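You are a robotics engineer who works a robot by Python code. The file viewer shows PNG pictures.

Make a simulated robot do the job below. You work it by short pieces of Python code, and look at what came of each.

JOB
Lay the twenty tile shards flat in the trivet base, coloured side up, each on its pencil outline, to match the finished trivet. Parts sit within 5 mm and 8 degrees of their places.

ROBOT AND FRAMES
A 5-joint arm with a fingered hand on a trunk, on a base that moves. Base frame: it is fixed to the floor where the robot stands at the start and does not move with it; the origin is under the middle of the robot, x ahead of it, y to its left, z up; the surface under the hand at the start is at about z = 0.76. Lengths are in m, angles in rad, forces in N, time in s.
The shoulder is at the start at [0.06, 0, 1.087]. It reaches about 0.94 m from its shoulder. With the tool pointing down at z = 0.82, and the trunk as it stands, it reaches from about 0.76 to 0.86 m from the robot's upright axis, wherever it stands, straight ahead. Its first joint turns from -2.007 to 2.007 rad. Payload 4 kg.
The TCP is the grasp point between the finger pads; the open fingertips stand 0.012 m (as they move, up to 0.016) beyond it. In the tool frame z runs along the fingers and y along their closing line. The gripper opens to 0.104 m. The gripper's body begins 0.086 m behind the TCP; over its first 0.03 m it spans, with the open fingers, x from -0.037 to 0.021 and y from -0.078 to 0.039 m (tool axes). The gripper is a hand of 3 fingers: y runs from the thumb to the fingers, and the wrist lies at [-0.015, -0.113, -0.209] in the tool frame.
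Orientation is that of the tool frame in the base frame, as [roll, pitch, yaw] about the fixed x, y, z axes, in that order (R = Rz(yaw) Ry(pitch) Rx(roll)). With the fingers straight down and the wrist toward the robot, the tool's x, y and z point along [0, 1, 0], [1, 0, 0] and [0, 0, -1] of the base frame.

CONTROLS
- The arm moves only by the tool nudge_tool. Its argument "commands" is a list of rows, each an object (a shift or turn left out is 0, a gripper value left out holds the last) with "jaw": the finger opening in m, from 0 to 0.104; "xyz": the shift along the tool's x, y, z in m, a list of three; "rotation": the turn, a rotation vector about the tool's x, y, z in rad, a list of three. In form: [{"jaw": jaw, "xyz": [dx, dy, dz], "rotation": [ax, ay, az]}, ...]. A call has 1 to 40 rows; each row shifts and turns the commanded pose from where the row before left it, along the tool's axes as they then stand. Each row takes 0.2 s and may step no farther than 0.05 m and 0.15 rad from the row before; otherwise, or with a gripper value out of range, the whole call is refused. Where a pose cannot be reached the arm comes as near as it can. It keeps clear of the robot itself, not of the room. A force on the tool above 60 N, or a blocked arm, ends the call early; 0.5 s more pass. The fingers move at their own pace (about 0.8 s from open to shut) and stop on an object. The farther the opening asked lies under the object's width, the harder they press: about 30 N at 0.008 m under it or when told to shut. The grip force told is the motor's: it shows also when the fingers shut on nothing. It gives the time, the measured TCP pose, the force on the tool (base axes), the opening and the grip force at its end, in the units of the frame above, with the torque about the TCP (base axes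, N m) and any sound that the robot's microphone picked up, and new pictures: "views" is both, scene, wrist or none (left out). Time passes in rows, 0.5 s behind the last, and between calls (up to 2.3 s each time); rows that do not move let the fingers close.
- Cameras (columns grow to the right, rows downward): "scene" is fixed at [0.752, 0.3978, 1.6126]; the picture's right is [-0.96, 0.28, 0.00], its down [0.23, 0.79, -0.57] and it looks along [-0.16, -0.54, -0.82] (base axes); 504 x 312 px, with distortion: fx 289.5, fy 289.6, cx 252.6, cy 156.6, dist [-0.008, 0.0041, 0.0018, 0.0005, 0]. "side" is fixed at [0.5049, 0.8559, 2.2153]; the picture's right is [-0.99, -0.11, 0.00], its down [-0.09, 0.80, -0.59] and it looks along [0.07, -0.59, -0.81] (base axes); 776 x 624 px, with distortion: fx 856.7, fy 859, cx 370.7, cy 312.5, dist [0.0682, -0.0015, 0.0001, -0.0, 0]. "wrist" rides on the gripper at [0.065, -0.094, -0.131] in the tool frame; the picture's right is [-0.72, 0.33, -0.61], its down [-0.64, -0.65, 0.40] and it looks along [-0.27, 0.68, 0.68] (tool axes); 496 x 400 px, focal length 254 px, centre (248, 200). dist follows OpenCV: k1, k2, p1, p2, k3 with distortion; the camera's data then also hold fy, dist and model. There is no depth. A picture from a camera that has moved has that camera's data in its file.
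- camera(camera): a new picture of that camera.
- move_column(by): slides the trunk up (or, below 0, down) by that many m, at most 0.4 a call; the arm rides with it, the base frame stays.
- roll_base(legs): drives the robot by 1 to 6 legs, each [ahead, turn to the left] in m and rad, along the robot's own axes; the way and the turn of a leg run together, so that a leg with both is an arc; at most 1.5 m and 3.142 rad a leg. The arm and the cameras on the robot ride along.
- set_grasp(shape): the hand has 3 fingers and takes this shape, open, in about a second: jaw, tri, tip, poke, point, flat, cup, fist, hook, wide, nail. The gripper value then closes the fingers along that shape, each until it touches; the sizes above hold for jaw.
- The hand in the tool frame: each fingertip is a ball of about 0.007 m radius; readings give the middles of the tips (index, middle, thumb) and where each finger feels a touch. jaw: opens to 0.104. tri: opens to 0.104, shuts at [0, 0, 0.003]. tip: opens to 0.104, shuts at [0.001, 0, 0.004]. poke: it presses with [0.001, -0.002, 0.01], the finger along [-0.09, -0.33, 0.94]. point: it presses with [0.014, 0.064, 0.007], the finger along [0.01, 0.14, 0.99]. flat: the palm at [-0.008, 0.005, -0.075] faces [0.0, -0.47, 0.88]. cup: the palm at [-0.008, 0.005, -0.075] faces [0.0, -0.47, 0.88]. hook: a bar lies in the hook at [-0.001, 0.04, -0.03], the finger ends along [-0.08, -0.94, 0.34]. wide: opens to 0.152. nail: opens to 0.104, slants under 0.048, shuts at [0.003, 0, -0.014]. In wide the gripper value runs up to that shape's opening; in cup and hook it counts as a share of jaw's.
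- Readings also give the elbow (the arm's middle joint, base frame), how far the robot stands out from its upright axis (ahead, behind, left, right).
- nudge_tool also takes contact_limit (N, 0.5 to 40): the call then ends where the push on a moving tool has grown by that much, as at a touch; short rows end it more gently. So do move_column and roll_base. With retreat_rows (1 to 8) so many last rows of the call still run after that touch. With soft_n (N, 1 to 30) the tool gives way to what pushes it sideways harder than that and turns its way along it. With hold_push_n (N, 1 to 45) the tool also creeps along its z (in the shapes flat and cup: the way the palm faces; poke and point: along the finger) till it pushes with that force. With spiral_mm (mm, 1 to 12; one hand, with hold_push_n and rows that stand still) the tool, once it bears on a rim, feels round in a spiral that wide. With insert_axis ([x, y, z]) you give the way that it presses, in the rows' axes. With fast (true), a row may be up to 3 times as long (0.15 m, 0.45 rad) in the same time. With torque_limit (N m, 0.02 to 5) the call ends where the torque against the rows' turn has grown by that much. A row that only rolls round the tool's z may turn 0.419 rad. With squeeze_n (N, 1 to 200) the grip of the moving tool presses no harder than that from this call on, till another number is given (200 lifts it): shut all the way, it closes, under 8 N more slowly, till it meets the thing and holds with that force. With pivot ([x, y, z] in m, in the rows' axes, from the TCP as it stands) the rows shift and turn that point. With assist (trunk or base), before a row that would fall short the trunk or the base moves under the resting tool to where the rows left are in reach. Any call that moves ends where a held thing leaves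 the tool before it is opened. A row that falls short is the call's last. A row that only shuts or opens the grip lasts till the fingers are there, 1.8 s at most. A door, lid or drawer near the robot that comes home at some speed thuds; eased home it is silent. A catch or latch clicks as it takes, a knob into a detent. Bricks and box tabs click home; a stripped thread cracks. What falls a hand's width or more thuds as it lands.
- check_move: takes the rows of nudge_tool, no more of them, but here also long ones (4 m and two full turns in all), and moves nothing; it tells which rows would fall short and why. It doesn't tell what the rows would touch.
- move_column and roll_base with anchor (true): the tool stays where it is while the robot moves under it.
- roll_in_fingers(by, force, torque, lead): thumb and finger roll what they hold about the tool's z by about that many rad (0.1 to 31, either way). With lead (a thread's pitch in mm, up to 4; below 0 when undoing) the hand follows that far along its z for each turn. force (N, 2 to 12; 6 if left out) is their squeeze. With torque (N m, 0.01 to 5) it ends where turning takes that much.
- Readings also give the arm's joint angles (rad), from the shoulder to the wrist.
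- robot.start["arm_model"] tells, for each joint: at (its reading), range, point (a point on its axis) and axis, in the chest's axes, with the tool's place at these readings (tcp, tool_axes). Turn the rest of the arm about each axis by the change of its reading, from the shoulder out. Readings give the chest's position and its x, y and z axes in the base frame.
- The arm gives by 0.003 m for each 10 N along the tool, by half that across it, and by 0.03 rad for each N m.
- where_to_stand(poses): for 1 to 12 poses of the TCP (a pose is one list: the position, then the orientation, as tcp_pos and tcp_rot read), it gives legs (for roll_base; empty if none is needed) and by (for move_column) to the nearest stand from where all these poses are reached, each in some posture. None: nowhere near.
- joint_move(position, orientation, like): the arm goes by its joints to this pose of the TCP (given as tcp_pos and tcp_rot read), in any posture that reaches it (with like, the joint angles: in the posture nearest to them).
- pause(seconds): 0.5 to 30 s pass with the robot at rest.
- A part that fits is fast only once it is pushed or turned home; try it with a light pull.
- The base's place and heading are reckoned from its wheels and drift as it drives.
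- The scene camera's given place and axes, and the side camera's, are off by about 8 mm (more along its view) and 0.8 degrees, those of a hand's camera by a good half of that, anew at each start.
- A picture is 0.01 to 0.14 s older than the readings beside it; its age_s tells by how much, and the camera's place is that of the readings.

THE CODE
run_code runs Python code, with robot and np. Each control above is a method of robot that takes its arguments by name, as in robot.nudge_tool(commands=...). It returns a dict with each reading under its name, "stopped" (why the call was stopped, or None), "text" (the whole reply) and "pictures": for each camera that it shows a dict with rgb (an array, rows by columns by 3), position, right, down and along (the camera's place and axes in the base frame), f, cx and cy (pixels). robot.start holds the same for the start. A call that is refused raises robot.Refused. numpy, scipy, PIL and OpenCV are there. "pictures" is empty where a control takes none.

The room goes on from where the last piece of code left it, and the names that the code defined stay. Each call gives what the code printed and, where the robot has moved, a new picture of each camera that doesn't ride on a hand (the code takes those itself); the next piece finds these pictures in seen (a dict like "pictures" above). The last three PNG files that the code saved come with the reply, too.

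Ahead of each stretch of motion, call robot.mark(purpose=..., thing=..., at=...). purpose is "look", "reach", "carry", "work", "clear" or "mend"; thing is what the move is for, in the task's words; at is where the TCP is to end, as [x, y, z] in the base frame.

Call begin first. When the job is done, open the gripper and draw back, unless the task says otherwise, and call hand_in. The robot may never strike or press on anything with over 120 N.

Request:
begin()

```text
The code runs in /workdir/runs/start0.
time_s: 0.0
tcp_pos: [0.5867, -0.3329, 1.0193]
tcp_rot: [-3.141, -0.006, 0.977]
wrist_force: [-0.3, 0.0, 1.0]
ft_torque: [0.0, 0.0, 0.02]
gripper_width: 0.1036
gripper_force: 0.1
shape: jaw
fingertips: [[0.0063, 0.0576, 0.0032], [-0.0104, 0.0588, 0.0049], [-0.0003, -0.0587, 0.0018]]
joint angles: [0.588, 0.461, 0.0, 1.637, 0.0, 0.398, 0.01]
elbow: [0.2127, -0.1041, 1.373]
trunk travel left (down, up): [-0.6, 0.39]
robot x, y, heading: [-0.0013, -0.002, -0.002]
stands out: [0.65, 0.286, 0.326, 0.392]
chest position: [-0.0, 0.0003, 1.0873]
chest axes: [[1.0, 0.0, 0.0], [0.0, 1.0, 0.0], [0.0, 0.0, 1.0]]
at 0 s; pictures: scene, side
```

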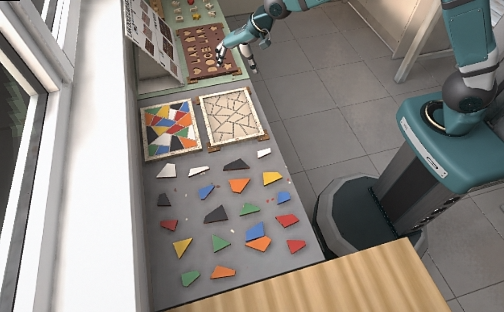

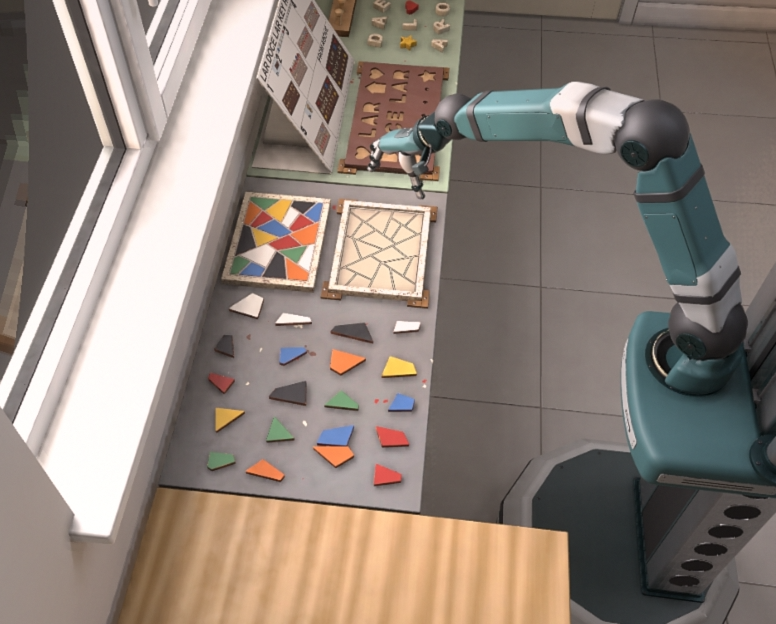

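```python
import numpy as np, cv2, json, os
from PIL import Image
s=robot.start
for k,v in s.items():
    if k!='pictures': print(k, ':', v)
for k,p in s['pictures'].items():
    print(k,{a:b for a,b in p.items() if a!='rgb'})
w=robot.camera(camera='wrist')
print(w.keys())
print({a:b for a,b in w['pictures']['wrist'].items() if a!='rgb'})
def save(name,img,sc=1,crop=None,interp=cv2.INTER_CUBIC):
    if crop is not None:
        x0,y0,x1,y1=crop; img=img[y0:y1,x0:x1]
    img=np.ascontiguousarray(img)
    if sc!=1: img=cv2.resize(img,None,fx=sc,fy=sc,interpolation=interp)
    Image.fromarray(np.clip(img,0,255).astype(np.uint8)).save(name)
save('w0.png',w['pictures']['wrist']['rgb'],2)
save('side0.png',s['pictures']['side']['rgb'],4,(180,180,460,510))
save('scene0.png',s['pictures']['scene']['rgb'],5,(125,75,330,305))
print(os.getcwd())
```

```text
stopped : None
text : time_s: 0.0
tcp_pos: [0.5867, -0.3329, 1.0193]
tcp_rot: [-3.141, -0.006, 0.977]
wrist_force: [-0.3, 0.0, 1.0]
ft_torque: [0.0, 0.0, 0.02]
gripper_width: 0.1036
gripper_force: 0.1
shape: jaw
fingertips: [[0.0063, 0.0576, 0.0032], [-0.0104, 0.0588, 0.0049], [-0.0003, -0.0587, 0.0018]]
joint angles: [0.588, 0.461, 0.0, 1.637, 0.0, 0.398, 0.01]
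elbow: [0.2127, -0.1041, 1.373]
trunk travel left (down, up): [-0.6, 0.39]
robot x, y, heading: [-0.0013, -0.002, -0.002]
stands out: [0.65, 0.286, 0.326, 0.392]
chest position: [-0.0, 0.0003, 1.0873]
chest axes: [[1.0, 0.0, 0.0], [0.0, 1.0, 0.0], [0.0, 0.0, 1.0]]
time_s : 0.0
tcp_pos : [0.5867, -0.3329, 1.0193]
tcp_rot : [-3.141, -0.006, 0.977]
wrist_force : [-0.3, 0.0, 1.0]
ft_torque : [0.0, 0.0, 0.02]
gripper_width : 0.1036
gripper_force : 0.1
shape : jaw
fingertips : [[0.0063, 0.0576, 0.0032], [-0.0104, 0.0588, 0.0049], [-0.0003, -0.0587, 0.0018]]
joint angles : [0.588, 0.461, 0.0, 1.637, 0.0, 0.398, 0.01]
elbow : [0.2127, -0.1041, 1.373]
trunk travel left (down, up) : [-0.6, 0.39]
robot x, y, heading : [-0.0013, -0.002, -0.002]
stands out : [0.65, 0.286, 0.326, 0.392]
chest position : [-0.0, 0.0003, 1.0873]
chest axes : [[1.0, 0.0, 0.0], [0.0, 1.0, 0.0], [0.0, 0.0, 1.0]]
arm_model : {'at': [0.58765, 0.46059, 0.0, 1.63625, 0.0, 0.39881, 0.01012], 'range': [[-1.95477, 1.95477], [-0.31416, 2.70526], [0.0, 0.0], [0.03491, 2.56563], [0.0, 0.0], [-2.00713, 2.00713], [-3.00197, 3.00197]], 'point': [[0.06, 0.0, -0.0999], [0.06, 0.0, 0.0001], [0.0976, -0.0251, 0.0913], [0.2134, -0.1022, 0.2875], [0.3107, -0.167, 0.2628], [0.4842, -0.2826, 0.1417], [0.5193, -0.3059, 0.0858]], 'axis': [[0.0, 0.0, -1.0], [0.5544, 0.8323, 0.0], [0.0, 0.0, 0.0], [0.5544, 0.8323, 0.0], [0.0, 0.0, 0.0], [0.5544, 0.8323, 0.0], [0.5009, -0.3336, -0.7986]], 'slides': [False, False, False, False, False, False, False], 'tcp': [0.5874, -0.3327, -0.0675], 'tool_axes': [[0.561, 0.8278, 0.0061], [0.8278, -0.5611, 0.0], [0.0035, 0.005, -1.0]]}
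scene {'position': array([0.752 , 0.3978, 1.6126]), 'right': array([-0.9607,  0.2776,  0.    ]), 'down': array([ 0.2289,  0.7923, -0.5656]), 'along': array([-0.157 , -0.5434, -0.8247]), 'f': 289.5, 'cx': 252.6, 'cy': 156.6, 'fy': 289.6, 'dist': array([-0.008 ,  0.0041,  0.0018,  0.0005,  0.    ]), 'model': 'radial', 'age_s': 0.042}
wrist {'position': array([ 0.5455, -0.2278,  1.152 ]), 'right': array([-0.1362, -0.782 ,  0.6082]), 'down': array([-0.8982, -0.1615, -0.4088]), 'along': array([ 0.4178, -0.602 , -0.6804]), 'f': 254.1, 'cx': 248.0, 'cy': 200.0, 'age_s': 0.018}
side {'position': array([0.5049, 0.8559, 2.2153]), 'right': array([-0.9938, -0.1115,  0.    ]), 'down': array([-0.09  ,  0.8019, -0.5907]), 'along': array([ 0.0659, -0.587 , -0.8069]), 'f': 856.7, 'cx': 370.7, 'cy': 312.5, 'fy': 859.0, 'dist': array([ 0.0682, -0.0015,  0.0001, -0.    ,  0.    ]), 'model': 'radial', 'age_s': 0.028}
dict_keys(['stopped', 'text', 'taken', 'pictures'])
{'position': array([ 0.5455, -0.2278,  1.152 ]), 'right': array([-0.1362, -0.782 ,  0.6082]), 'down': array([-0.8982, -0.1615, -0.4088]), 'along': array([ 0.4178, -0.602 , -0.6804]), 'f': 254.1, 'cx': 248.0, 'cy': 200.0, 'age_s': 0.018}
/workdir/runs/start0
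at 0 s; pictures: w0.png, side0.png, scene0.png
```

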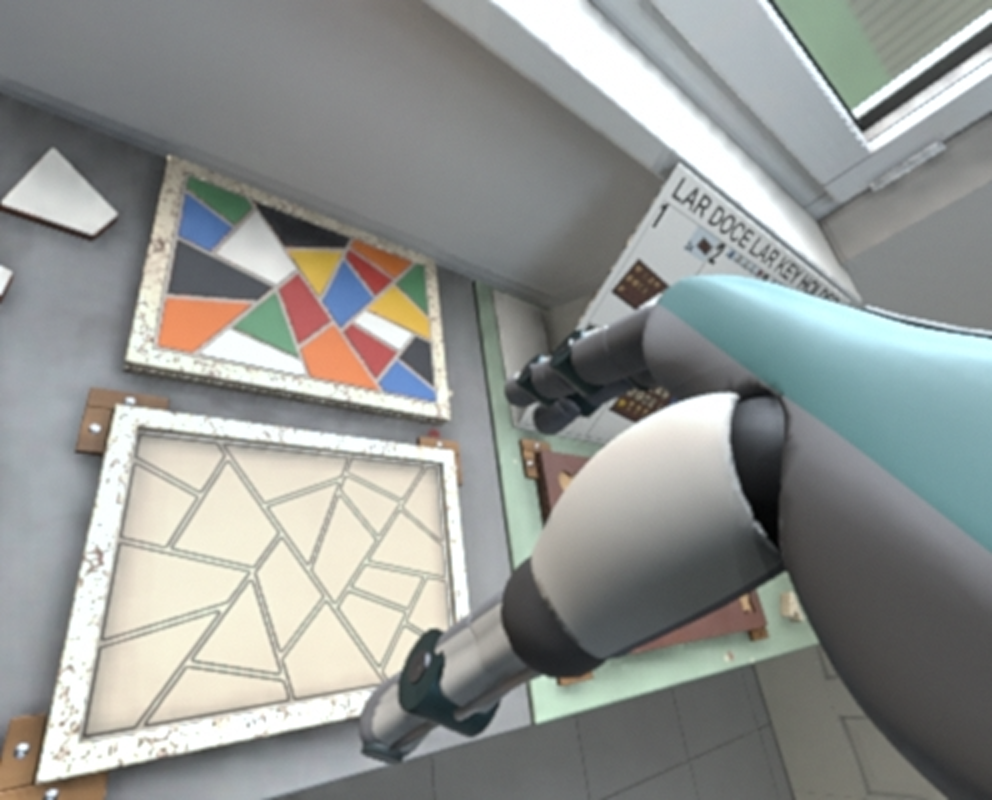

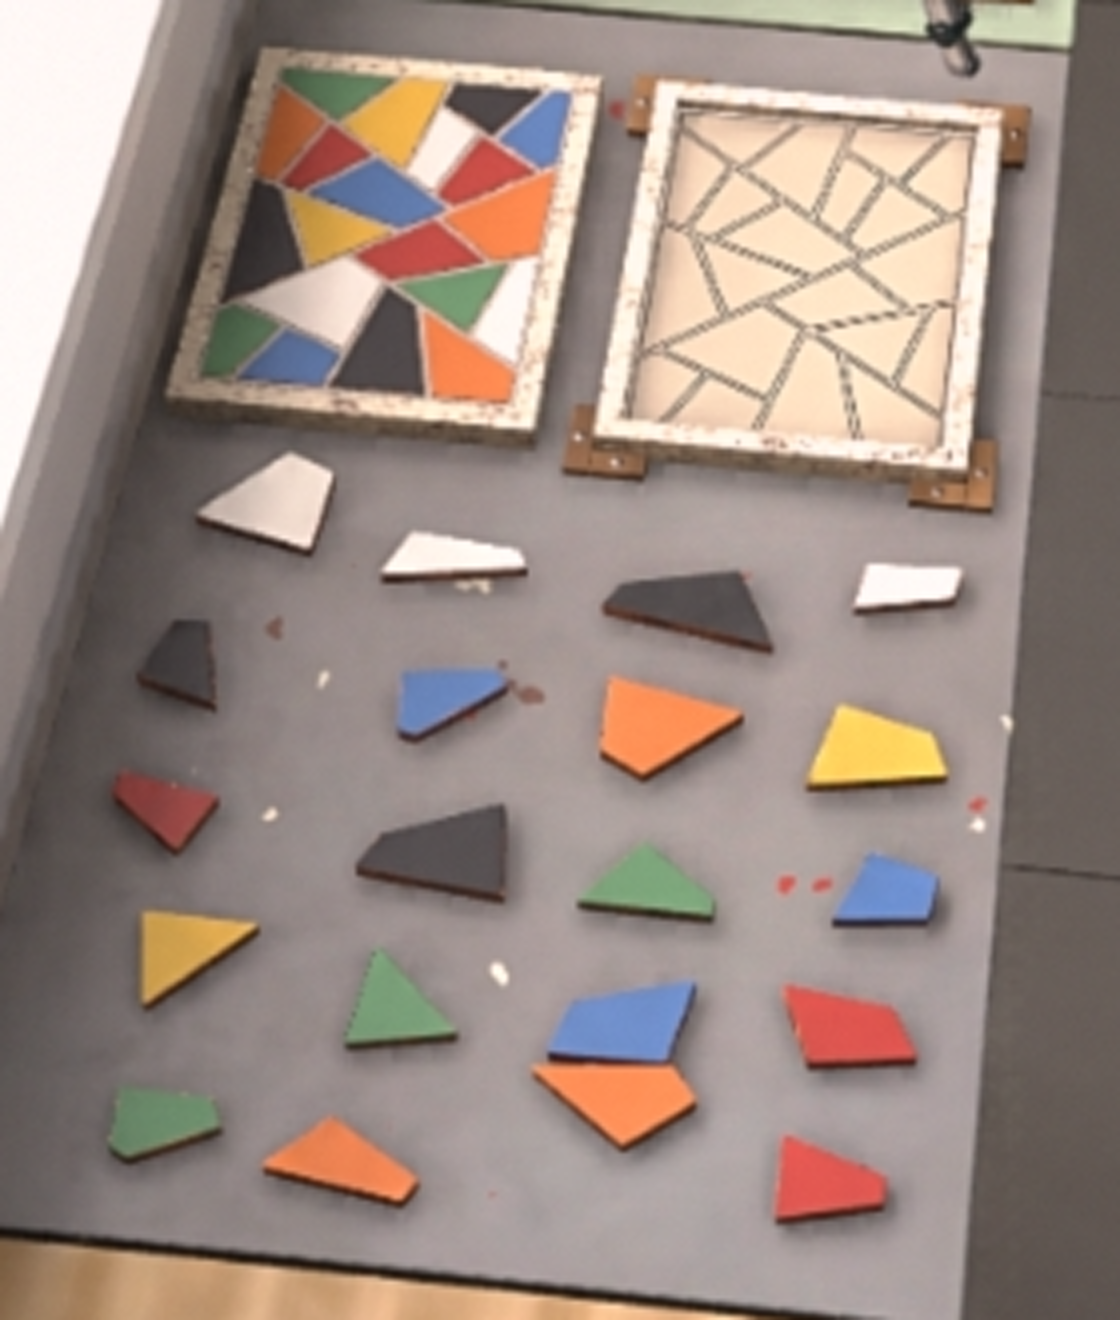

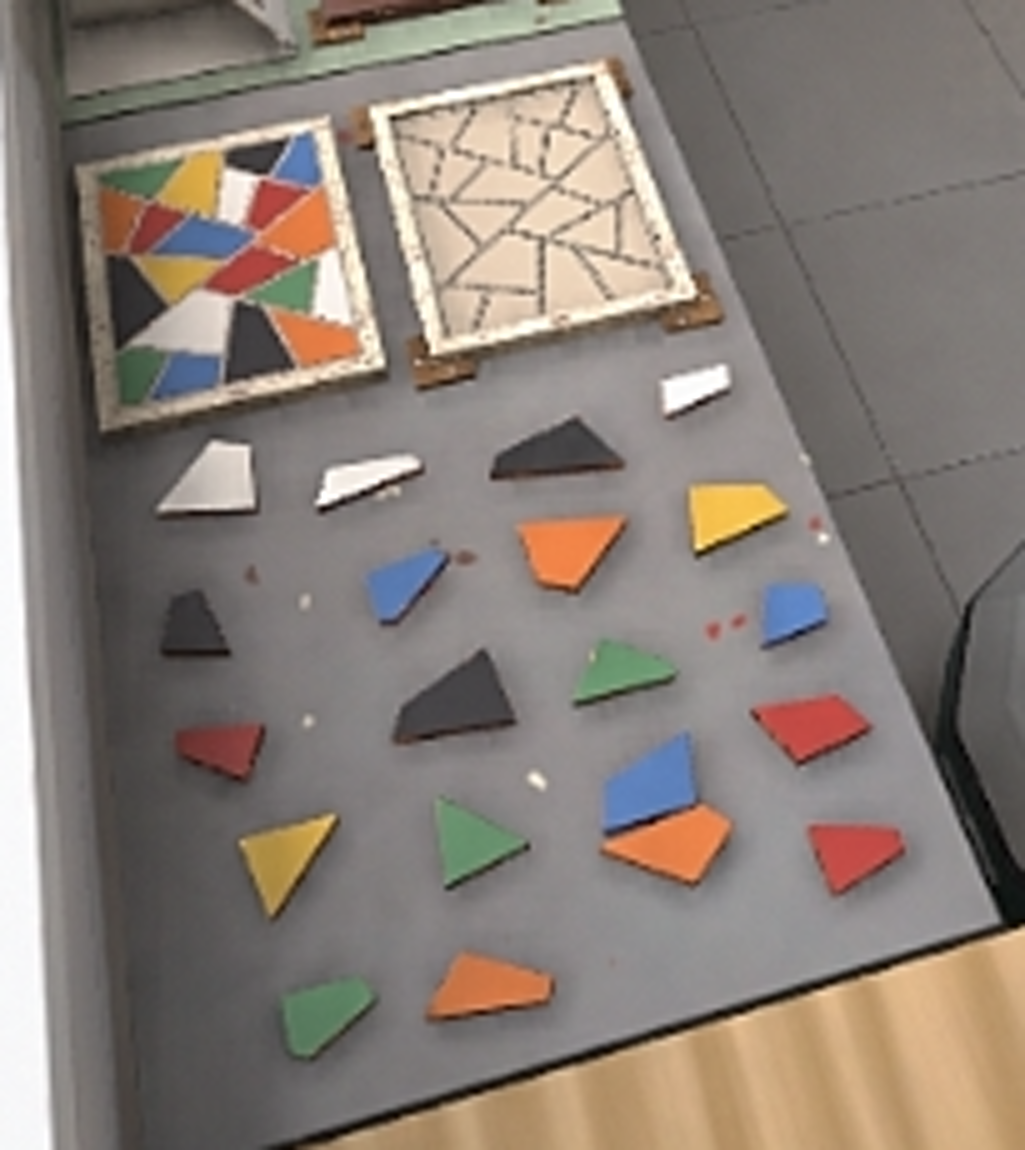

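```python
import time
from scipy.spatial.transform import Rotation as Rot
def grab(cam,n=1):
    ps=[robot.camera(camera=cam)['pictures'][cam] for i in range(n)]
    p=dict(ps[0]); p['rgb']=np.mean([q['rgb'].astype(np.float32) for q in ps],0)
    if n>1: print(cam,'noise',np.std(ps[0]['rgb'].astype(float)-ps[1]['rgb'].astype(float)))
    return p
P0={c:grab(c,8) for c in ['scene','side','wrist']}
def proj(p,X):
    X=np.asarray(X,float); d=X-p['position']
    z=d@p['along']; x=d@p['right']/z; y=d@p['down']/z
    if 'dist' in p:
        k1,k2,p1,p2,k3=p['dist']; r2=x*x+y*y; rad=1+k1*r2+k2*r2**2+k3*r2**3
        x,y=x*rad+2*p1*x*y+p2*(r2+2*x*x), y*rad+p1*(r2+2*y*y)+2*p2*x*y
    return np.stack([p['f']*x+p['cx'],p.get('fy',p['f'])*y+p['cy']],-1)
def ray(p,uv):
    uv=np.asarray(uv,float)
    xd=(uv[...,0]-p['cx'])/p['f']; yd=(uv[...,1]-p['cy'])/p.get('fy',p['f'])
    x,y=xd.copy(),yd.copy()
    if 'dist' in p:
        k1,k2,p1,p2,k3=p['dist']
        for i in range(10):
            r2=x*x+y*y; rad=1+k1*r2+k2*r2**2+k3*r2**3
            x,y=(xd-2*p1*x*y-p2*(r2+2*x*x))/rad,(yd-p1*(r2+2*y*y)-2*p2*x*y)/rad
    return x[...,None]*p['right']+y[...,None]*p['down']+p['along']
def unproj(p,uv,z):
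    d=ray(p,uv); t=(z-p['position'][2])/d[...,2]
    return p['position']+d*t[...,None]
# ortho: picture up = +x, picture left = +y
def ortho(p,z,xr,yr,res=0.0005,interp=cv2.INTER_CUBIC):
    xs=np.arange(xr[1],xr[0],-res); ys=np.arange(yr[1],yr[0],-res)
    X=np.stack([np.repeat(xs[:,None],len(ys),1),np.repeat(ys[None],len(xs),0),np.full((len(xs),len(ys)),z)],-1)
    uv=proj(p,X).astype(np.float32)
    bad=((X-p['position'])@p['along'])<0.01
    uv[bad]=-100
    return cv2.remap(p['rgb'].astype(np.float32),uv[...,0],uv[...,1],interp)
def grid(img,xr,yr,res,step=0.05):
    img=np.clip(img,0,255).astype(np.uint8).copy()
    for x in np.arange(np.ceil(xr[0]/step)*step,xr[1],step):
        r=int(round((xr[1]-x)/res)); cv2.line(img,(0,r),(12,r),(0,255,255),1); cv2.putText(img,'%.2f'%x,(14,r+4),0,0.4,(0,255,255),1)
    for y in np.arange(np.ceil(yr[0]/step)*step,yr[1],step):
        c=int(round((yr[1]-y)/res)); cv2.line(img,(c,0),(c,12),(0,255,255),1); cv2.putText(img,'%.2f'%y,(c-18,24),0,0.4,(0,255,255),1)
    return img
xr=(0.42,0.98); yr=(-0.42,0.36)
for c in P0:
    save('o_%s.png'%c,grid(ortho(P0[c],0.765,xr,yr),xr,yr,0.0005))
```

```text
scene noise 1.082494340071213
side noise 1.0697394968781726
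wrist noise 5.267162787897324
at 0 s; pictures: o_scene.png, o_side.png, o_wrist.png
```

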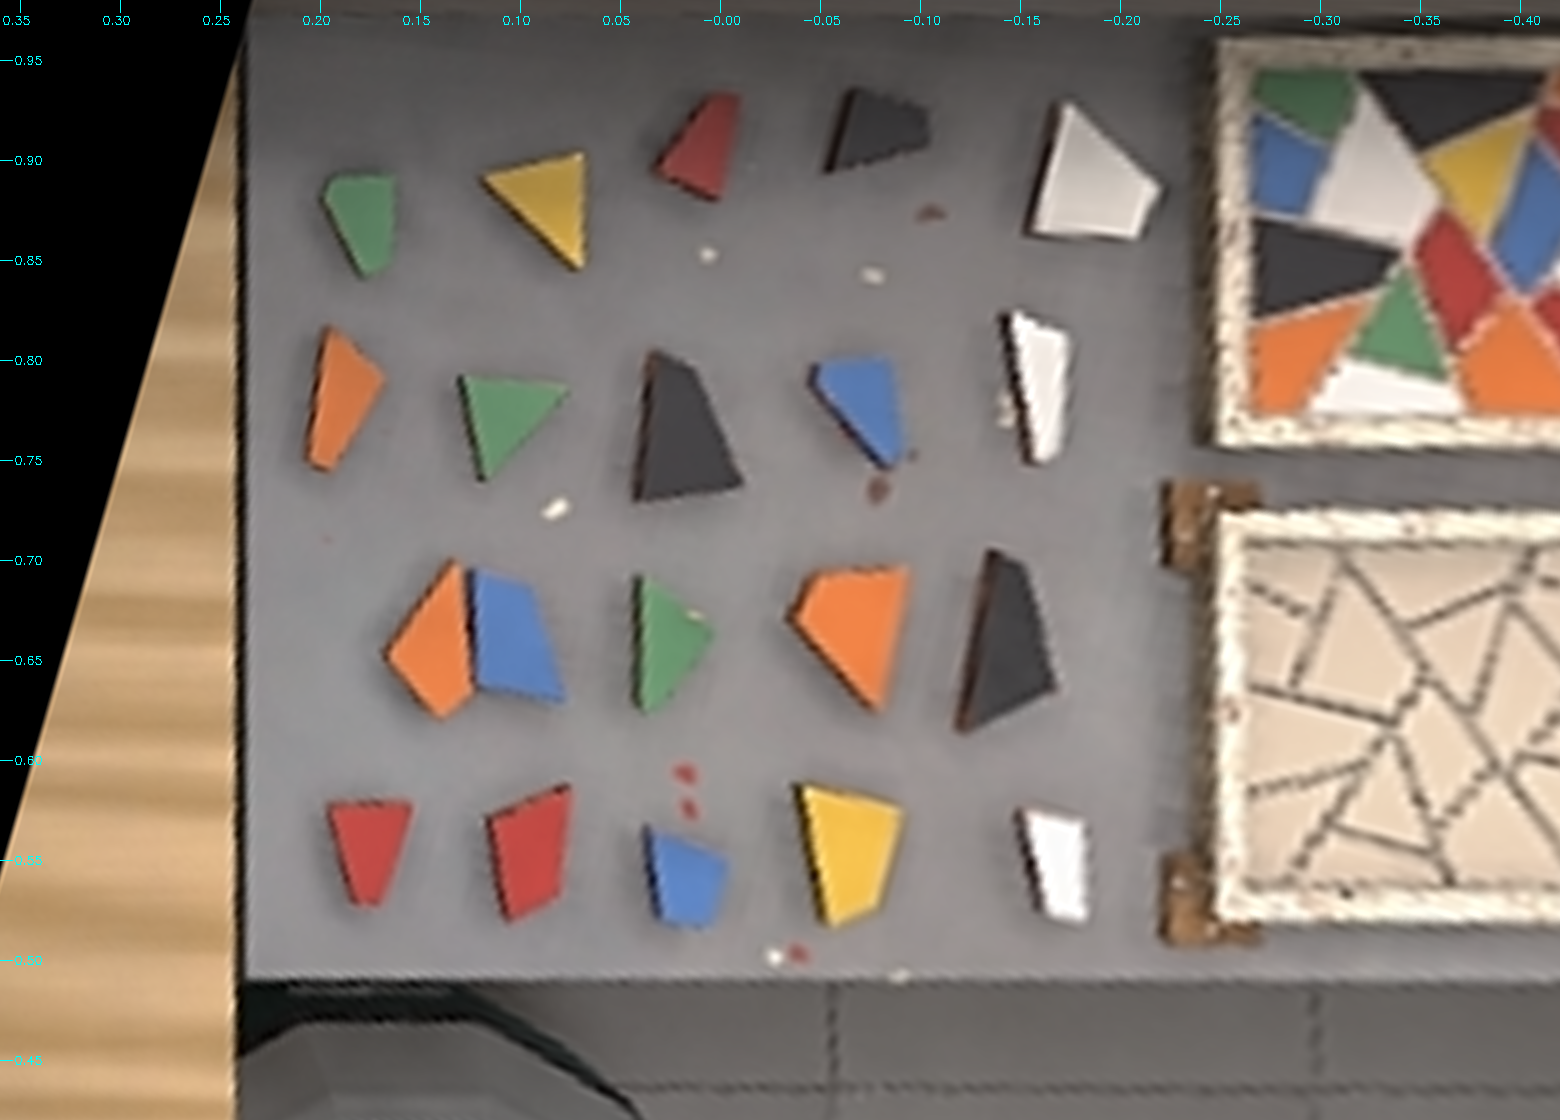

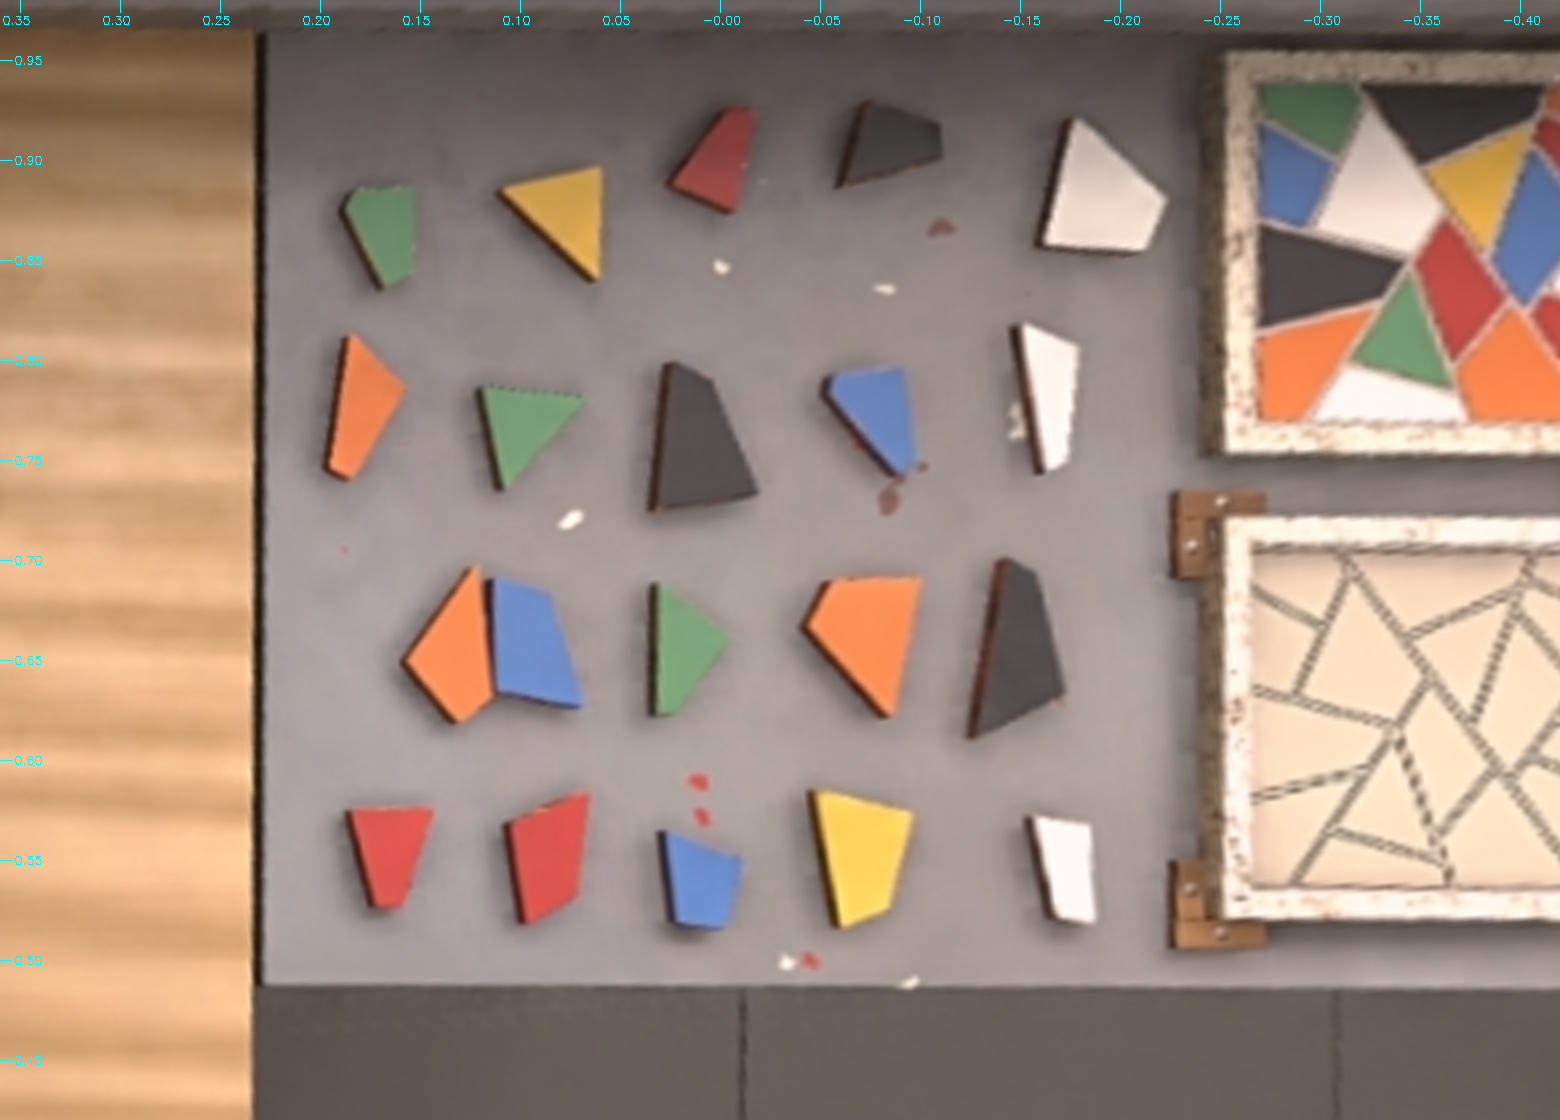

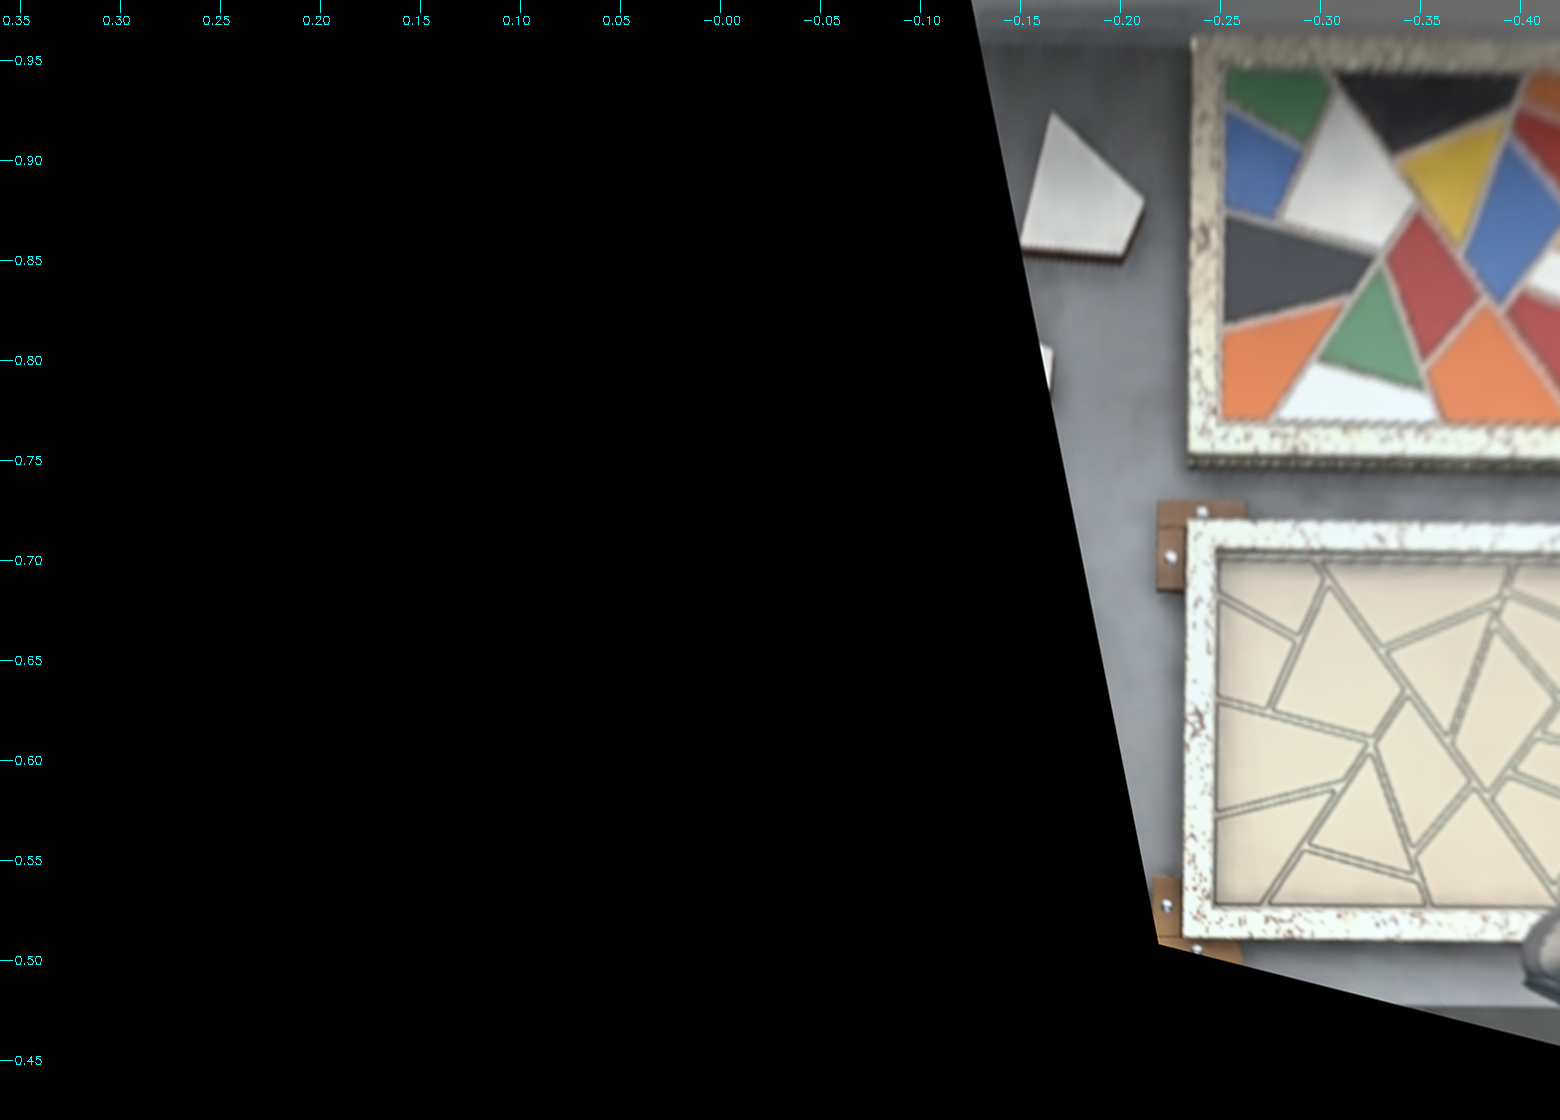

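```python
P0={c:grab(c,24) for c in ['scene','side','wrist']}
xr=(0.48,0.99); yr=(-0.52,-0.20)
a=[grid(ortho(P0[c],0.77,xr,yr,0.0004),xr,yr,0.0004) for c in ['wrist','side']]
save('t1.png',np.hstack(a))
save('side_full.png',P0['side']['rgb'],2)
save('scene_full.png',P0['scene']['rgb'],3)
```

```text
scene noise 1.0879353957454174
side noise 1.0691596116040973
wrist noise 6.272508885278323
at 0 s; pictures: t1.png, side_full.png, scene_full.png
```

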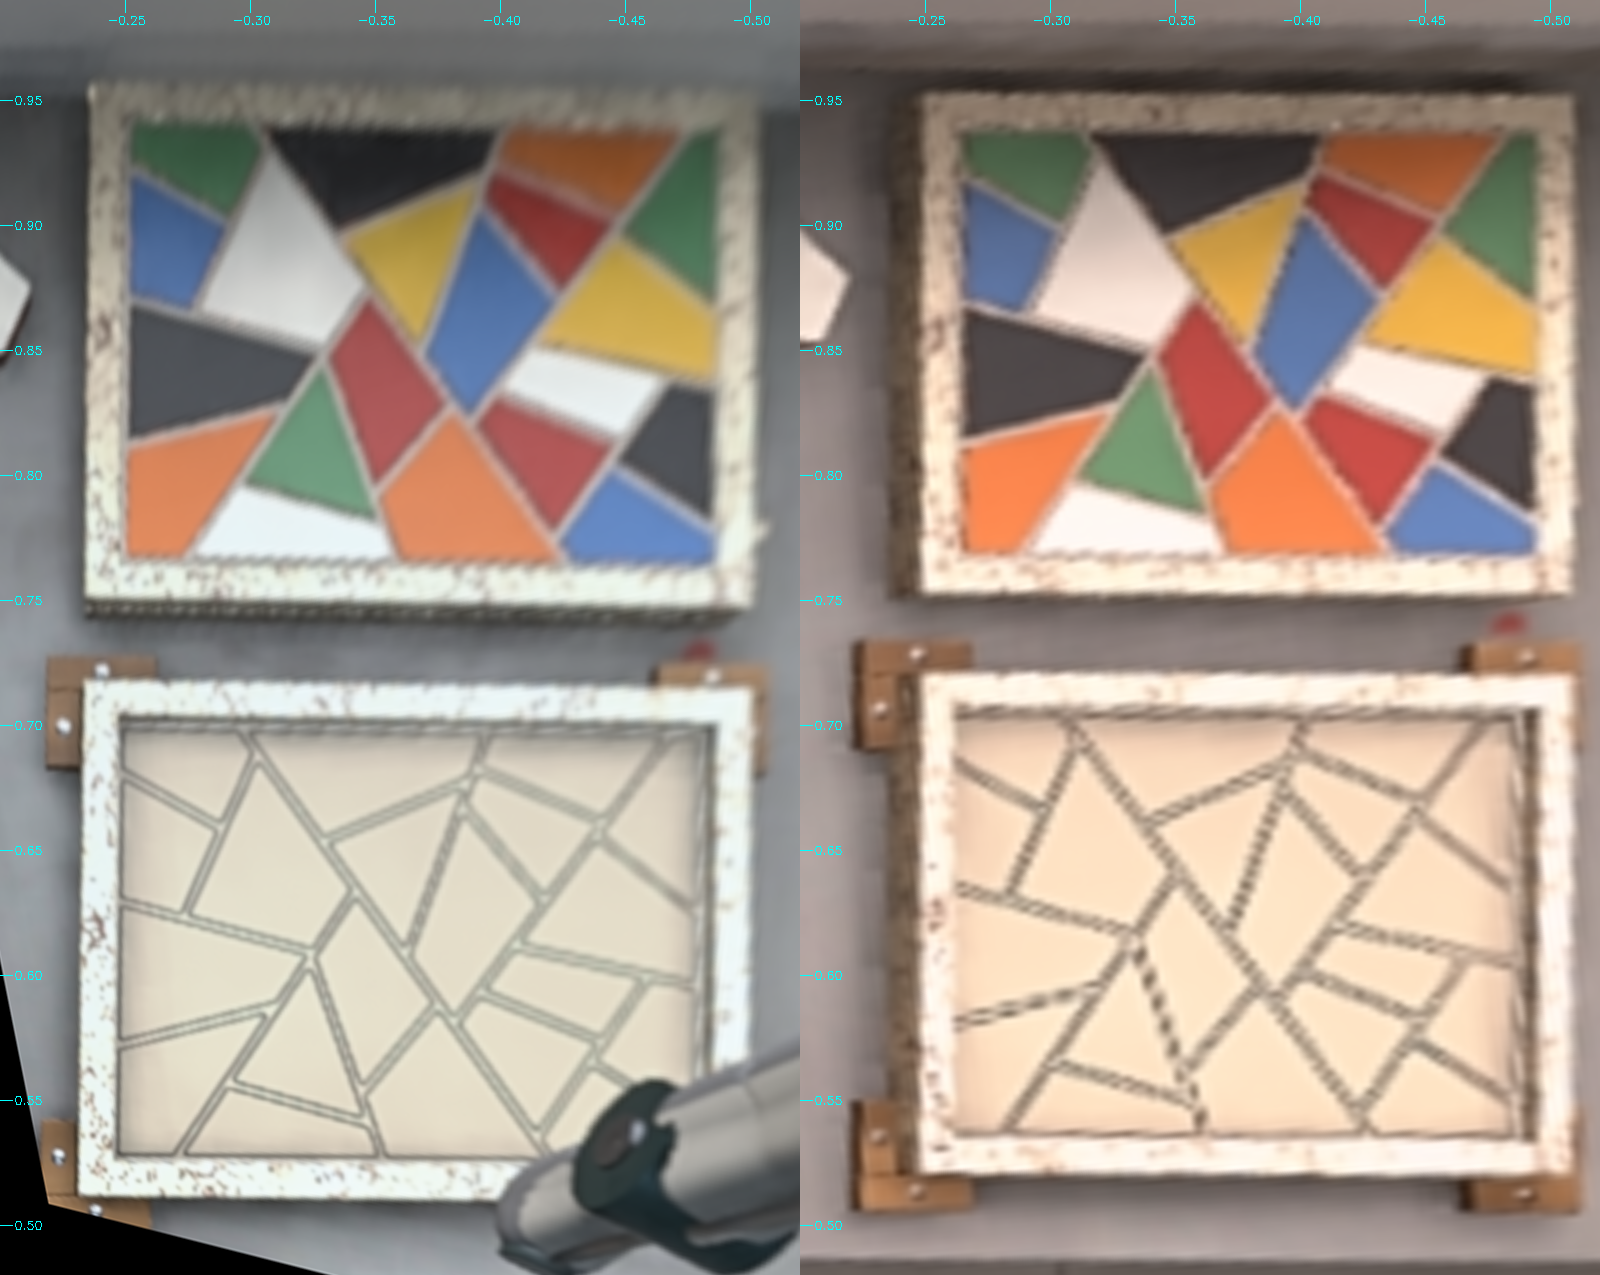

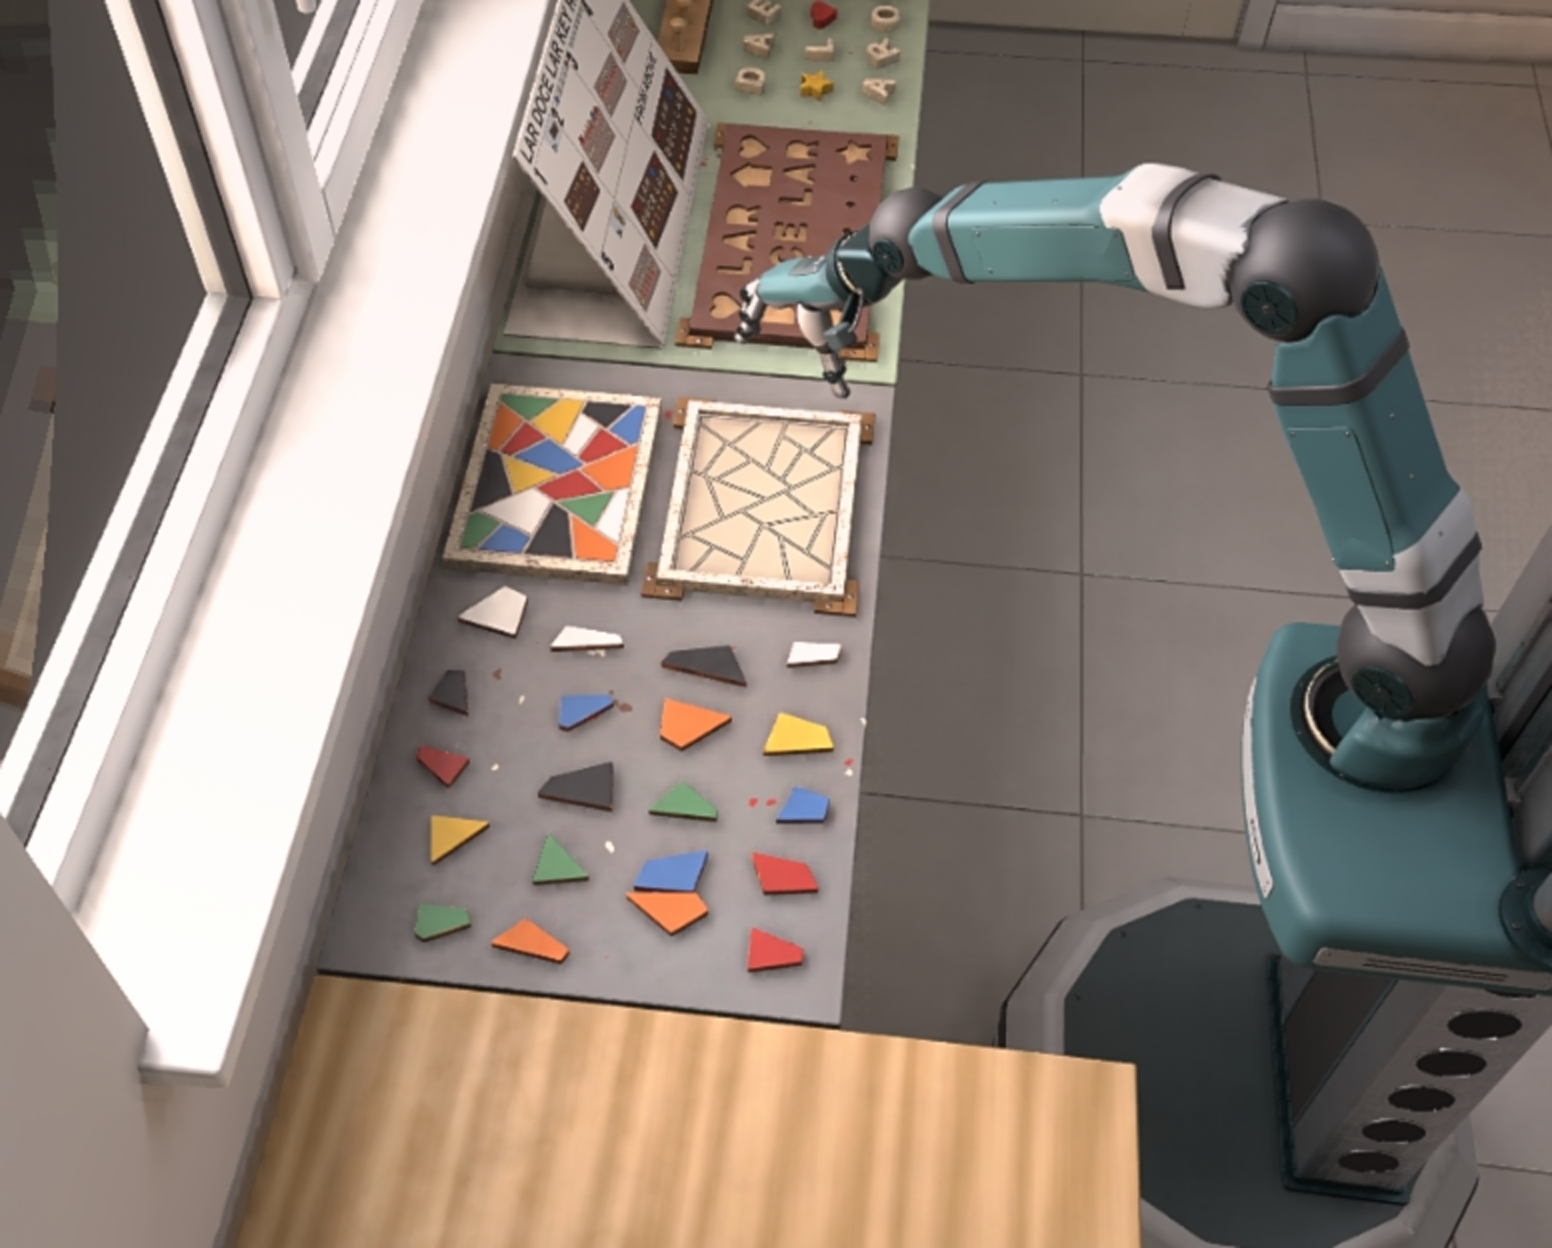

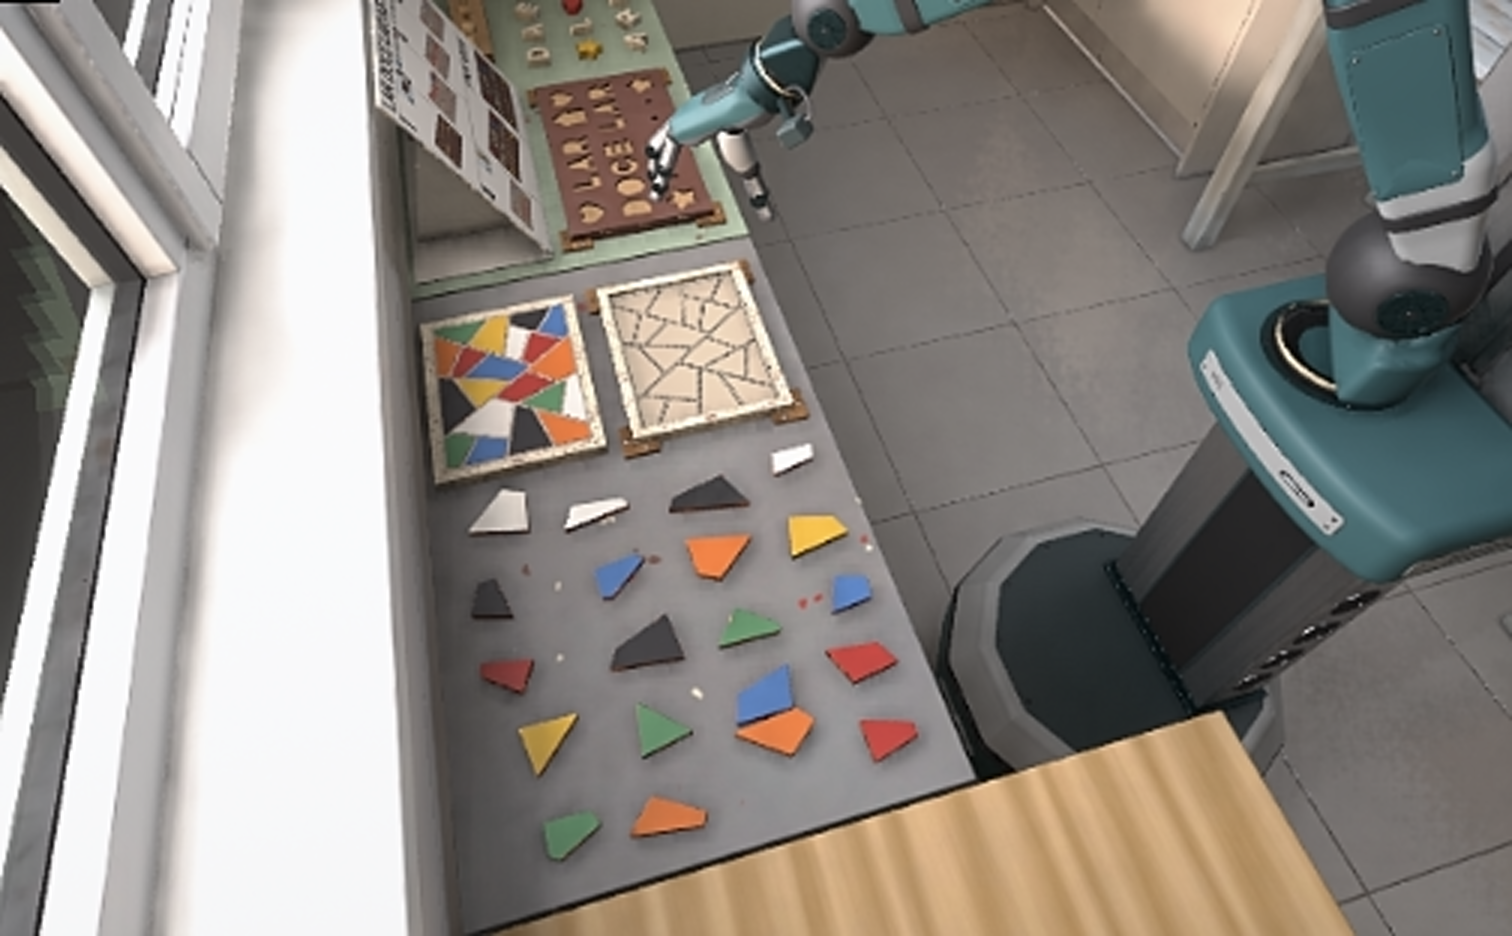

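```python
fin_px={
'G1':[(965,135),(1088,135),(1091,152),(1062,222),(965,175)],
'B1':[(965,183),(1058,230),(1022,310),(965,298)],
'W1':[(1098,165),(1188,290),(1150,350),(1032,313)],
'K1':[(1092,135),(1320,135),(1305,178),(1165,235)],
'Y1':[(1172,243),(1302,188),(1248,345)],
'B2':[(1305,215),(1378,300),(1297,410),(1252,355)],
'R1':[(1315,180),(1435,220),(1383,290),(1305,200)],
'O1':[(1328,135),(1498,135),(1440,212),(1318,168)],
'G2':[(1505,135),(1538,135),(1538,303),(1447,228)],
'Y2':[(1442,237),(1538,312),(1538,378),(1362,340)],
'W2':[(1358,347),(1487,378),(1450,430),(1328,385)],
'K2':[(1497,380),(1537,385),(1537,513),(1443,452)],
'R2':[(1325,393),(1443,440),(1380,525),(1302,422)],
'B3':[(1438,460),(1535,522),(1535,552),(1392,552),(1383,537)],
'O2':[(1282,412),(1382,552),(1232,552),(1212,490)],
'R3':[(1195,298),(1277,403),(1207,480),(1157,358)],
'G3':[(1150,368),(1208,515),(1080,480)],
'W3':[(1075,485),(1210,522),(1225,552),(1028,552)],
'O3':[(965,447),(1113,412),(1018,552),(965,552)],
'K3':[(965,307),(1147,357),(1120,400),(965,438)]}
loose_px={
'G1':[(356,187),(414,186),(413,272),(385,289),(345,207)],
'Y1':[(502,190),(602,166),(598,280)],
'R1':[(732,106),(756,107),(737,212),(674,183)],
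'K2':[(870,102),(940,122),(942,158),(845,185)],
'W1':[(1076,118),(1166,198),(1146,252),(1044,245)],
'O1':[(350,335),(405,386),(350,480),(331,470)],
'G3':[(485,386),(587,397),(504,490)],
'K3':[(674,362),(712,380),(760,492),(658,510)],
'B3':[(838,372),(902,366),(917,468),(902,477),(830,392)],
'W3':[(1024,322),(1079,346),(1068,461),(1044,473)],
'O3':[(475,566),(494,705),(458,724),(406,661)],
'B2':[(493,578),(550,594),(583,708),(496,690)],
'G2':[(659,583),(732,638),(674,713),(657,715)],
'O2':[(830,581),(921,576),(892,715),(808,625)],
'K1':[(1007,558),(1036,573),(1066,695),(978,738)],
'R2':[(351,810),(433,807),(400,906),(377,908)],
'R3':[(511,823),(590,792),(577,897),(527,923)],
'B1':[(667,831),(743,859),(724,928),(678,923)],
'Y2':[(817,791),(913,812),(889,908),(843,927)],
'W2':[(1034,815),(1089,822),(1096,922),(1056,916)]}
def area_c(P):
    x,y=P[:,0],P[:,1]; x1,y1=np.roll(x,-1),np.roll(y,-1); c=x*y1-x1*y; A=c.sum()/2
    return A,np.array([((x+x1)*c).sum(),((y+y1)*c).sum()])/(6*A)
def ccw(P):
    P=np.array(P,float); return P if area_c(P)[0]>0 else P[::-1].copy()
fin={k:ccw([(0.99-r*0.0004,-0.20-(c-800)*0.0004) for c,r in v]) for k,v in fin_px.items()}
loose={k:ccw([(0.98-r*0.0005,0.36-c*0.0005) for c,r in v]) for k,v in loose_px.items()}
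def R2(a): return np.array([[np.cos(a),-np.sin(a)],[np.sin(a),np.cos(a)]])
def fit2(A,B):
    a=A-A.mean(0); b=B-B.mean(0)
    th=np.arctan2((a[:,0]*b[:,1]-a[:,1]*b[:,0]).sum(),(a*b).sum())
    return th,np.sqrt((((a@R2(th).T)-b)**2).sum(1).mean())
names=list(fin)
D0={}
for k in names:
    res=[]
    for j in names:
        if j[0]!=k[0] or len(fin[j])!=len(loose[k]): continue
        for sft in range(len(fin[j])):
            th,e=fit2(np.roll(loose[k],sft,0),fin[j]); res.append((e,j,sft,th))
    res.sort(); e,j,sft,th=res[0]
    loose[k]=np.roll(loose[k],sft,0); D0[k]=th
    c=area_c(loose[k])[1]; t=area_c(fin[k])[1]-[0.232,0]
    az=lambda p:np.degrees(np.arctan2(p[1],p[0]-0.06))
    print(k,j,'err %.1f next %.1f'%(e*1e3,res[1][0]*1e3),'turn %.0f'%np.degrees(th),c.round(3),t.round(3),'arm turn %.0f'%(az(t)-az(c)),'rest %.0f'%((np.degrees(th)-az(t)+az(c)+180)%360-180))
```

```text
G1 G1 err 2.2 next 11.9 turn -116 [0.866 0.167] [ 0.691 -0.292] arm turn -37 rest -80
B1 B1 err 0.6 next 9.0 turn -7 [0.539 0.009] [ 0.658 -0.281] arm turn -26 rest 19
W1 W1 err 1.1 next 14.4 turn -12 [ 0.88  -0.191] [ 0.649 -0.324] arm turn -16 rest 4
K1 K1 err 1.0 next 8.0 turn -81 [ 0.653 -0.15 ] [ 0.69  -0.362] arm turn -16 rest -65
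Y1 Y1 err 0.5 next 8.8 turn 114 [0.874 0.076] [ 0.655 -0.376] arm turn -38 rest 152
B2 B2 err 0.6 next 7.9 turn 143 [0.657 0.095] [ 0.632 -0.404] arm turn -44 rest -173
R1 R1 err 1.7 next 3.4 turn 79 [ 0.9   -0.001] [ 0.667 -0.428] arm turn -35 rest 114
O1 O1 err 1.5 next 13.3 turn -81 [0.776 0.179] [ 0.693 -0.443] arm turn -49 rest -32
G2 G2 err 2.4 next 19.5 turn -178 [0.655 0.018] [ 0.673 -0.482] arm turn -40 rest -138
Y2 Y2 err 1.5 next 16.8 turn 66 [ 0.554 -0.072] [ 0.632 -0.464] arm turn -31 rest 97
W2 W2 err 1.4 next 3.7 turn -116 [ 0.547 -0.174] [ 0.604 -0.443] arm turn -20 rest -96
K2 K2 err 1.1 next 14.0 turn 73 [ 0.908 -0.087] [ 0.582 -0.481] arm turn -37 rest 110
R2 R2 err 1.5 next 3.0 turn -126 [0.556 0.165] [ 0.578 -0.428] arm turn -58 rest -68
B3 B3 err 2.8 next 13.7 turn 51 [ 0.774 -0.08 ] [ 0.55  -0.463] arm turn -37 rest 88
O2 O2 err 1.5 next 7.6 turn 46 [ 0.665 -0.075] [ 0.558 -0.394] arm turn -31 rest 78
R3 R3 err 1.0 next 7.1 turn -151 [0.552 0.085] [ 0.603 -0.365] arm turn -44 rest -108
G3 G3 err 0.7 next 6.9 turn 64 [0.768 0.097] [ 0.576 -0.338] arm turn -41 rest 105
W3 W3 err 1.3 next 8.8 turn 82 [ 0.784 -0.166] [ 0.547 -0.329] arm turn -21 rest 103
O3 O3 err 1.9 next 7.6 turn -40 [0.652 0.131] [ 0.565 -0.288] arm turn -42 rest 2
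K3 K3 err 1.1 next 8.2 turn -99 [0.757 0.01 ] [ 0.609 -0.294] arm turn -29 rest -70
at 0 s; pictures: none, as the robot has not moved
```

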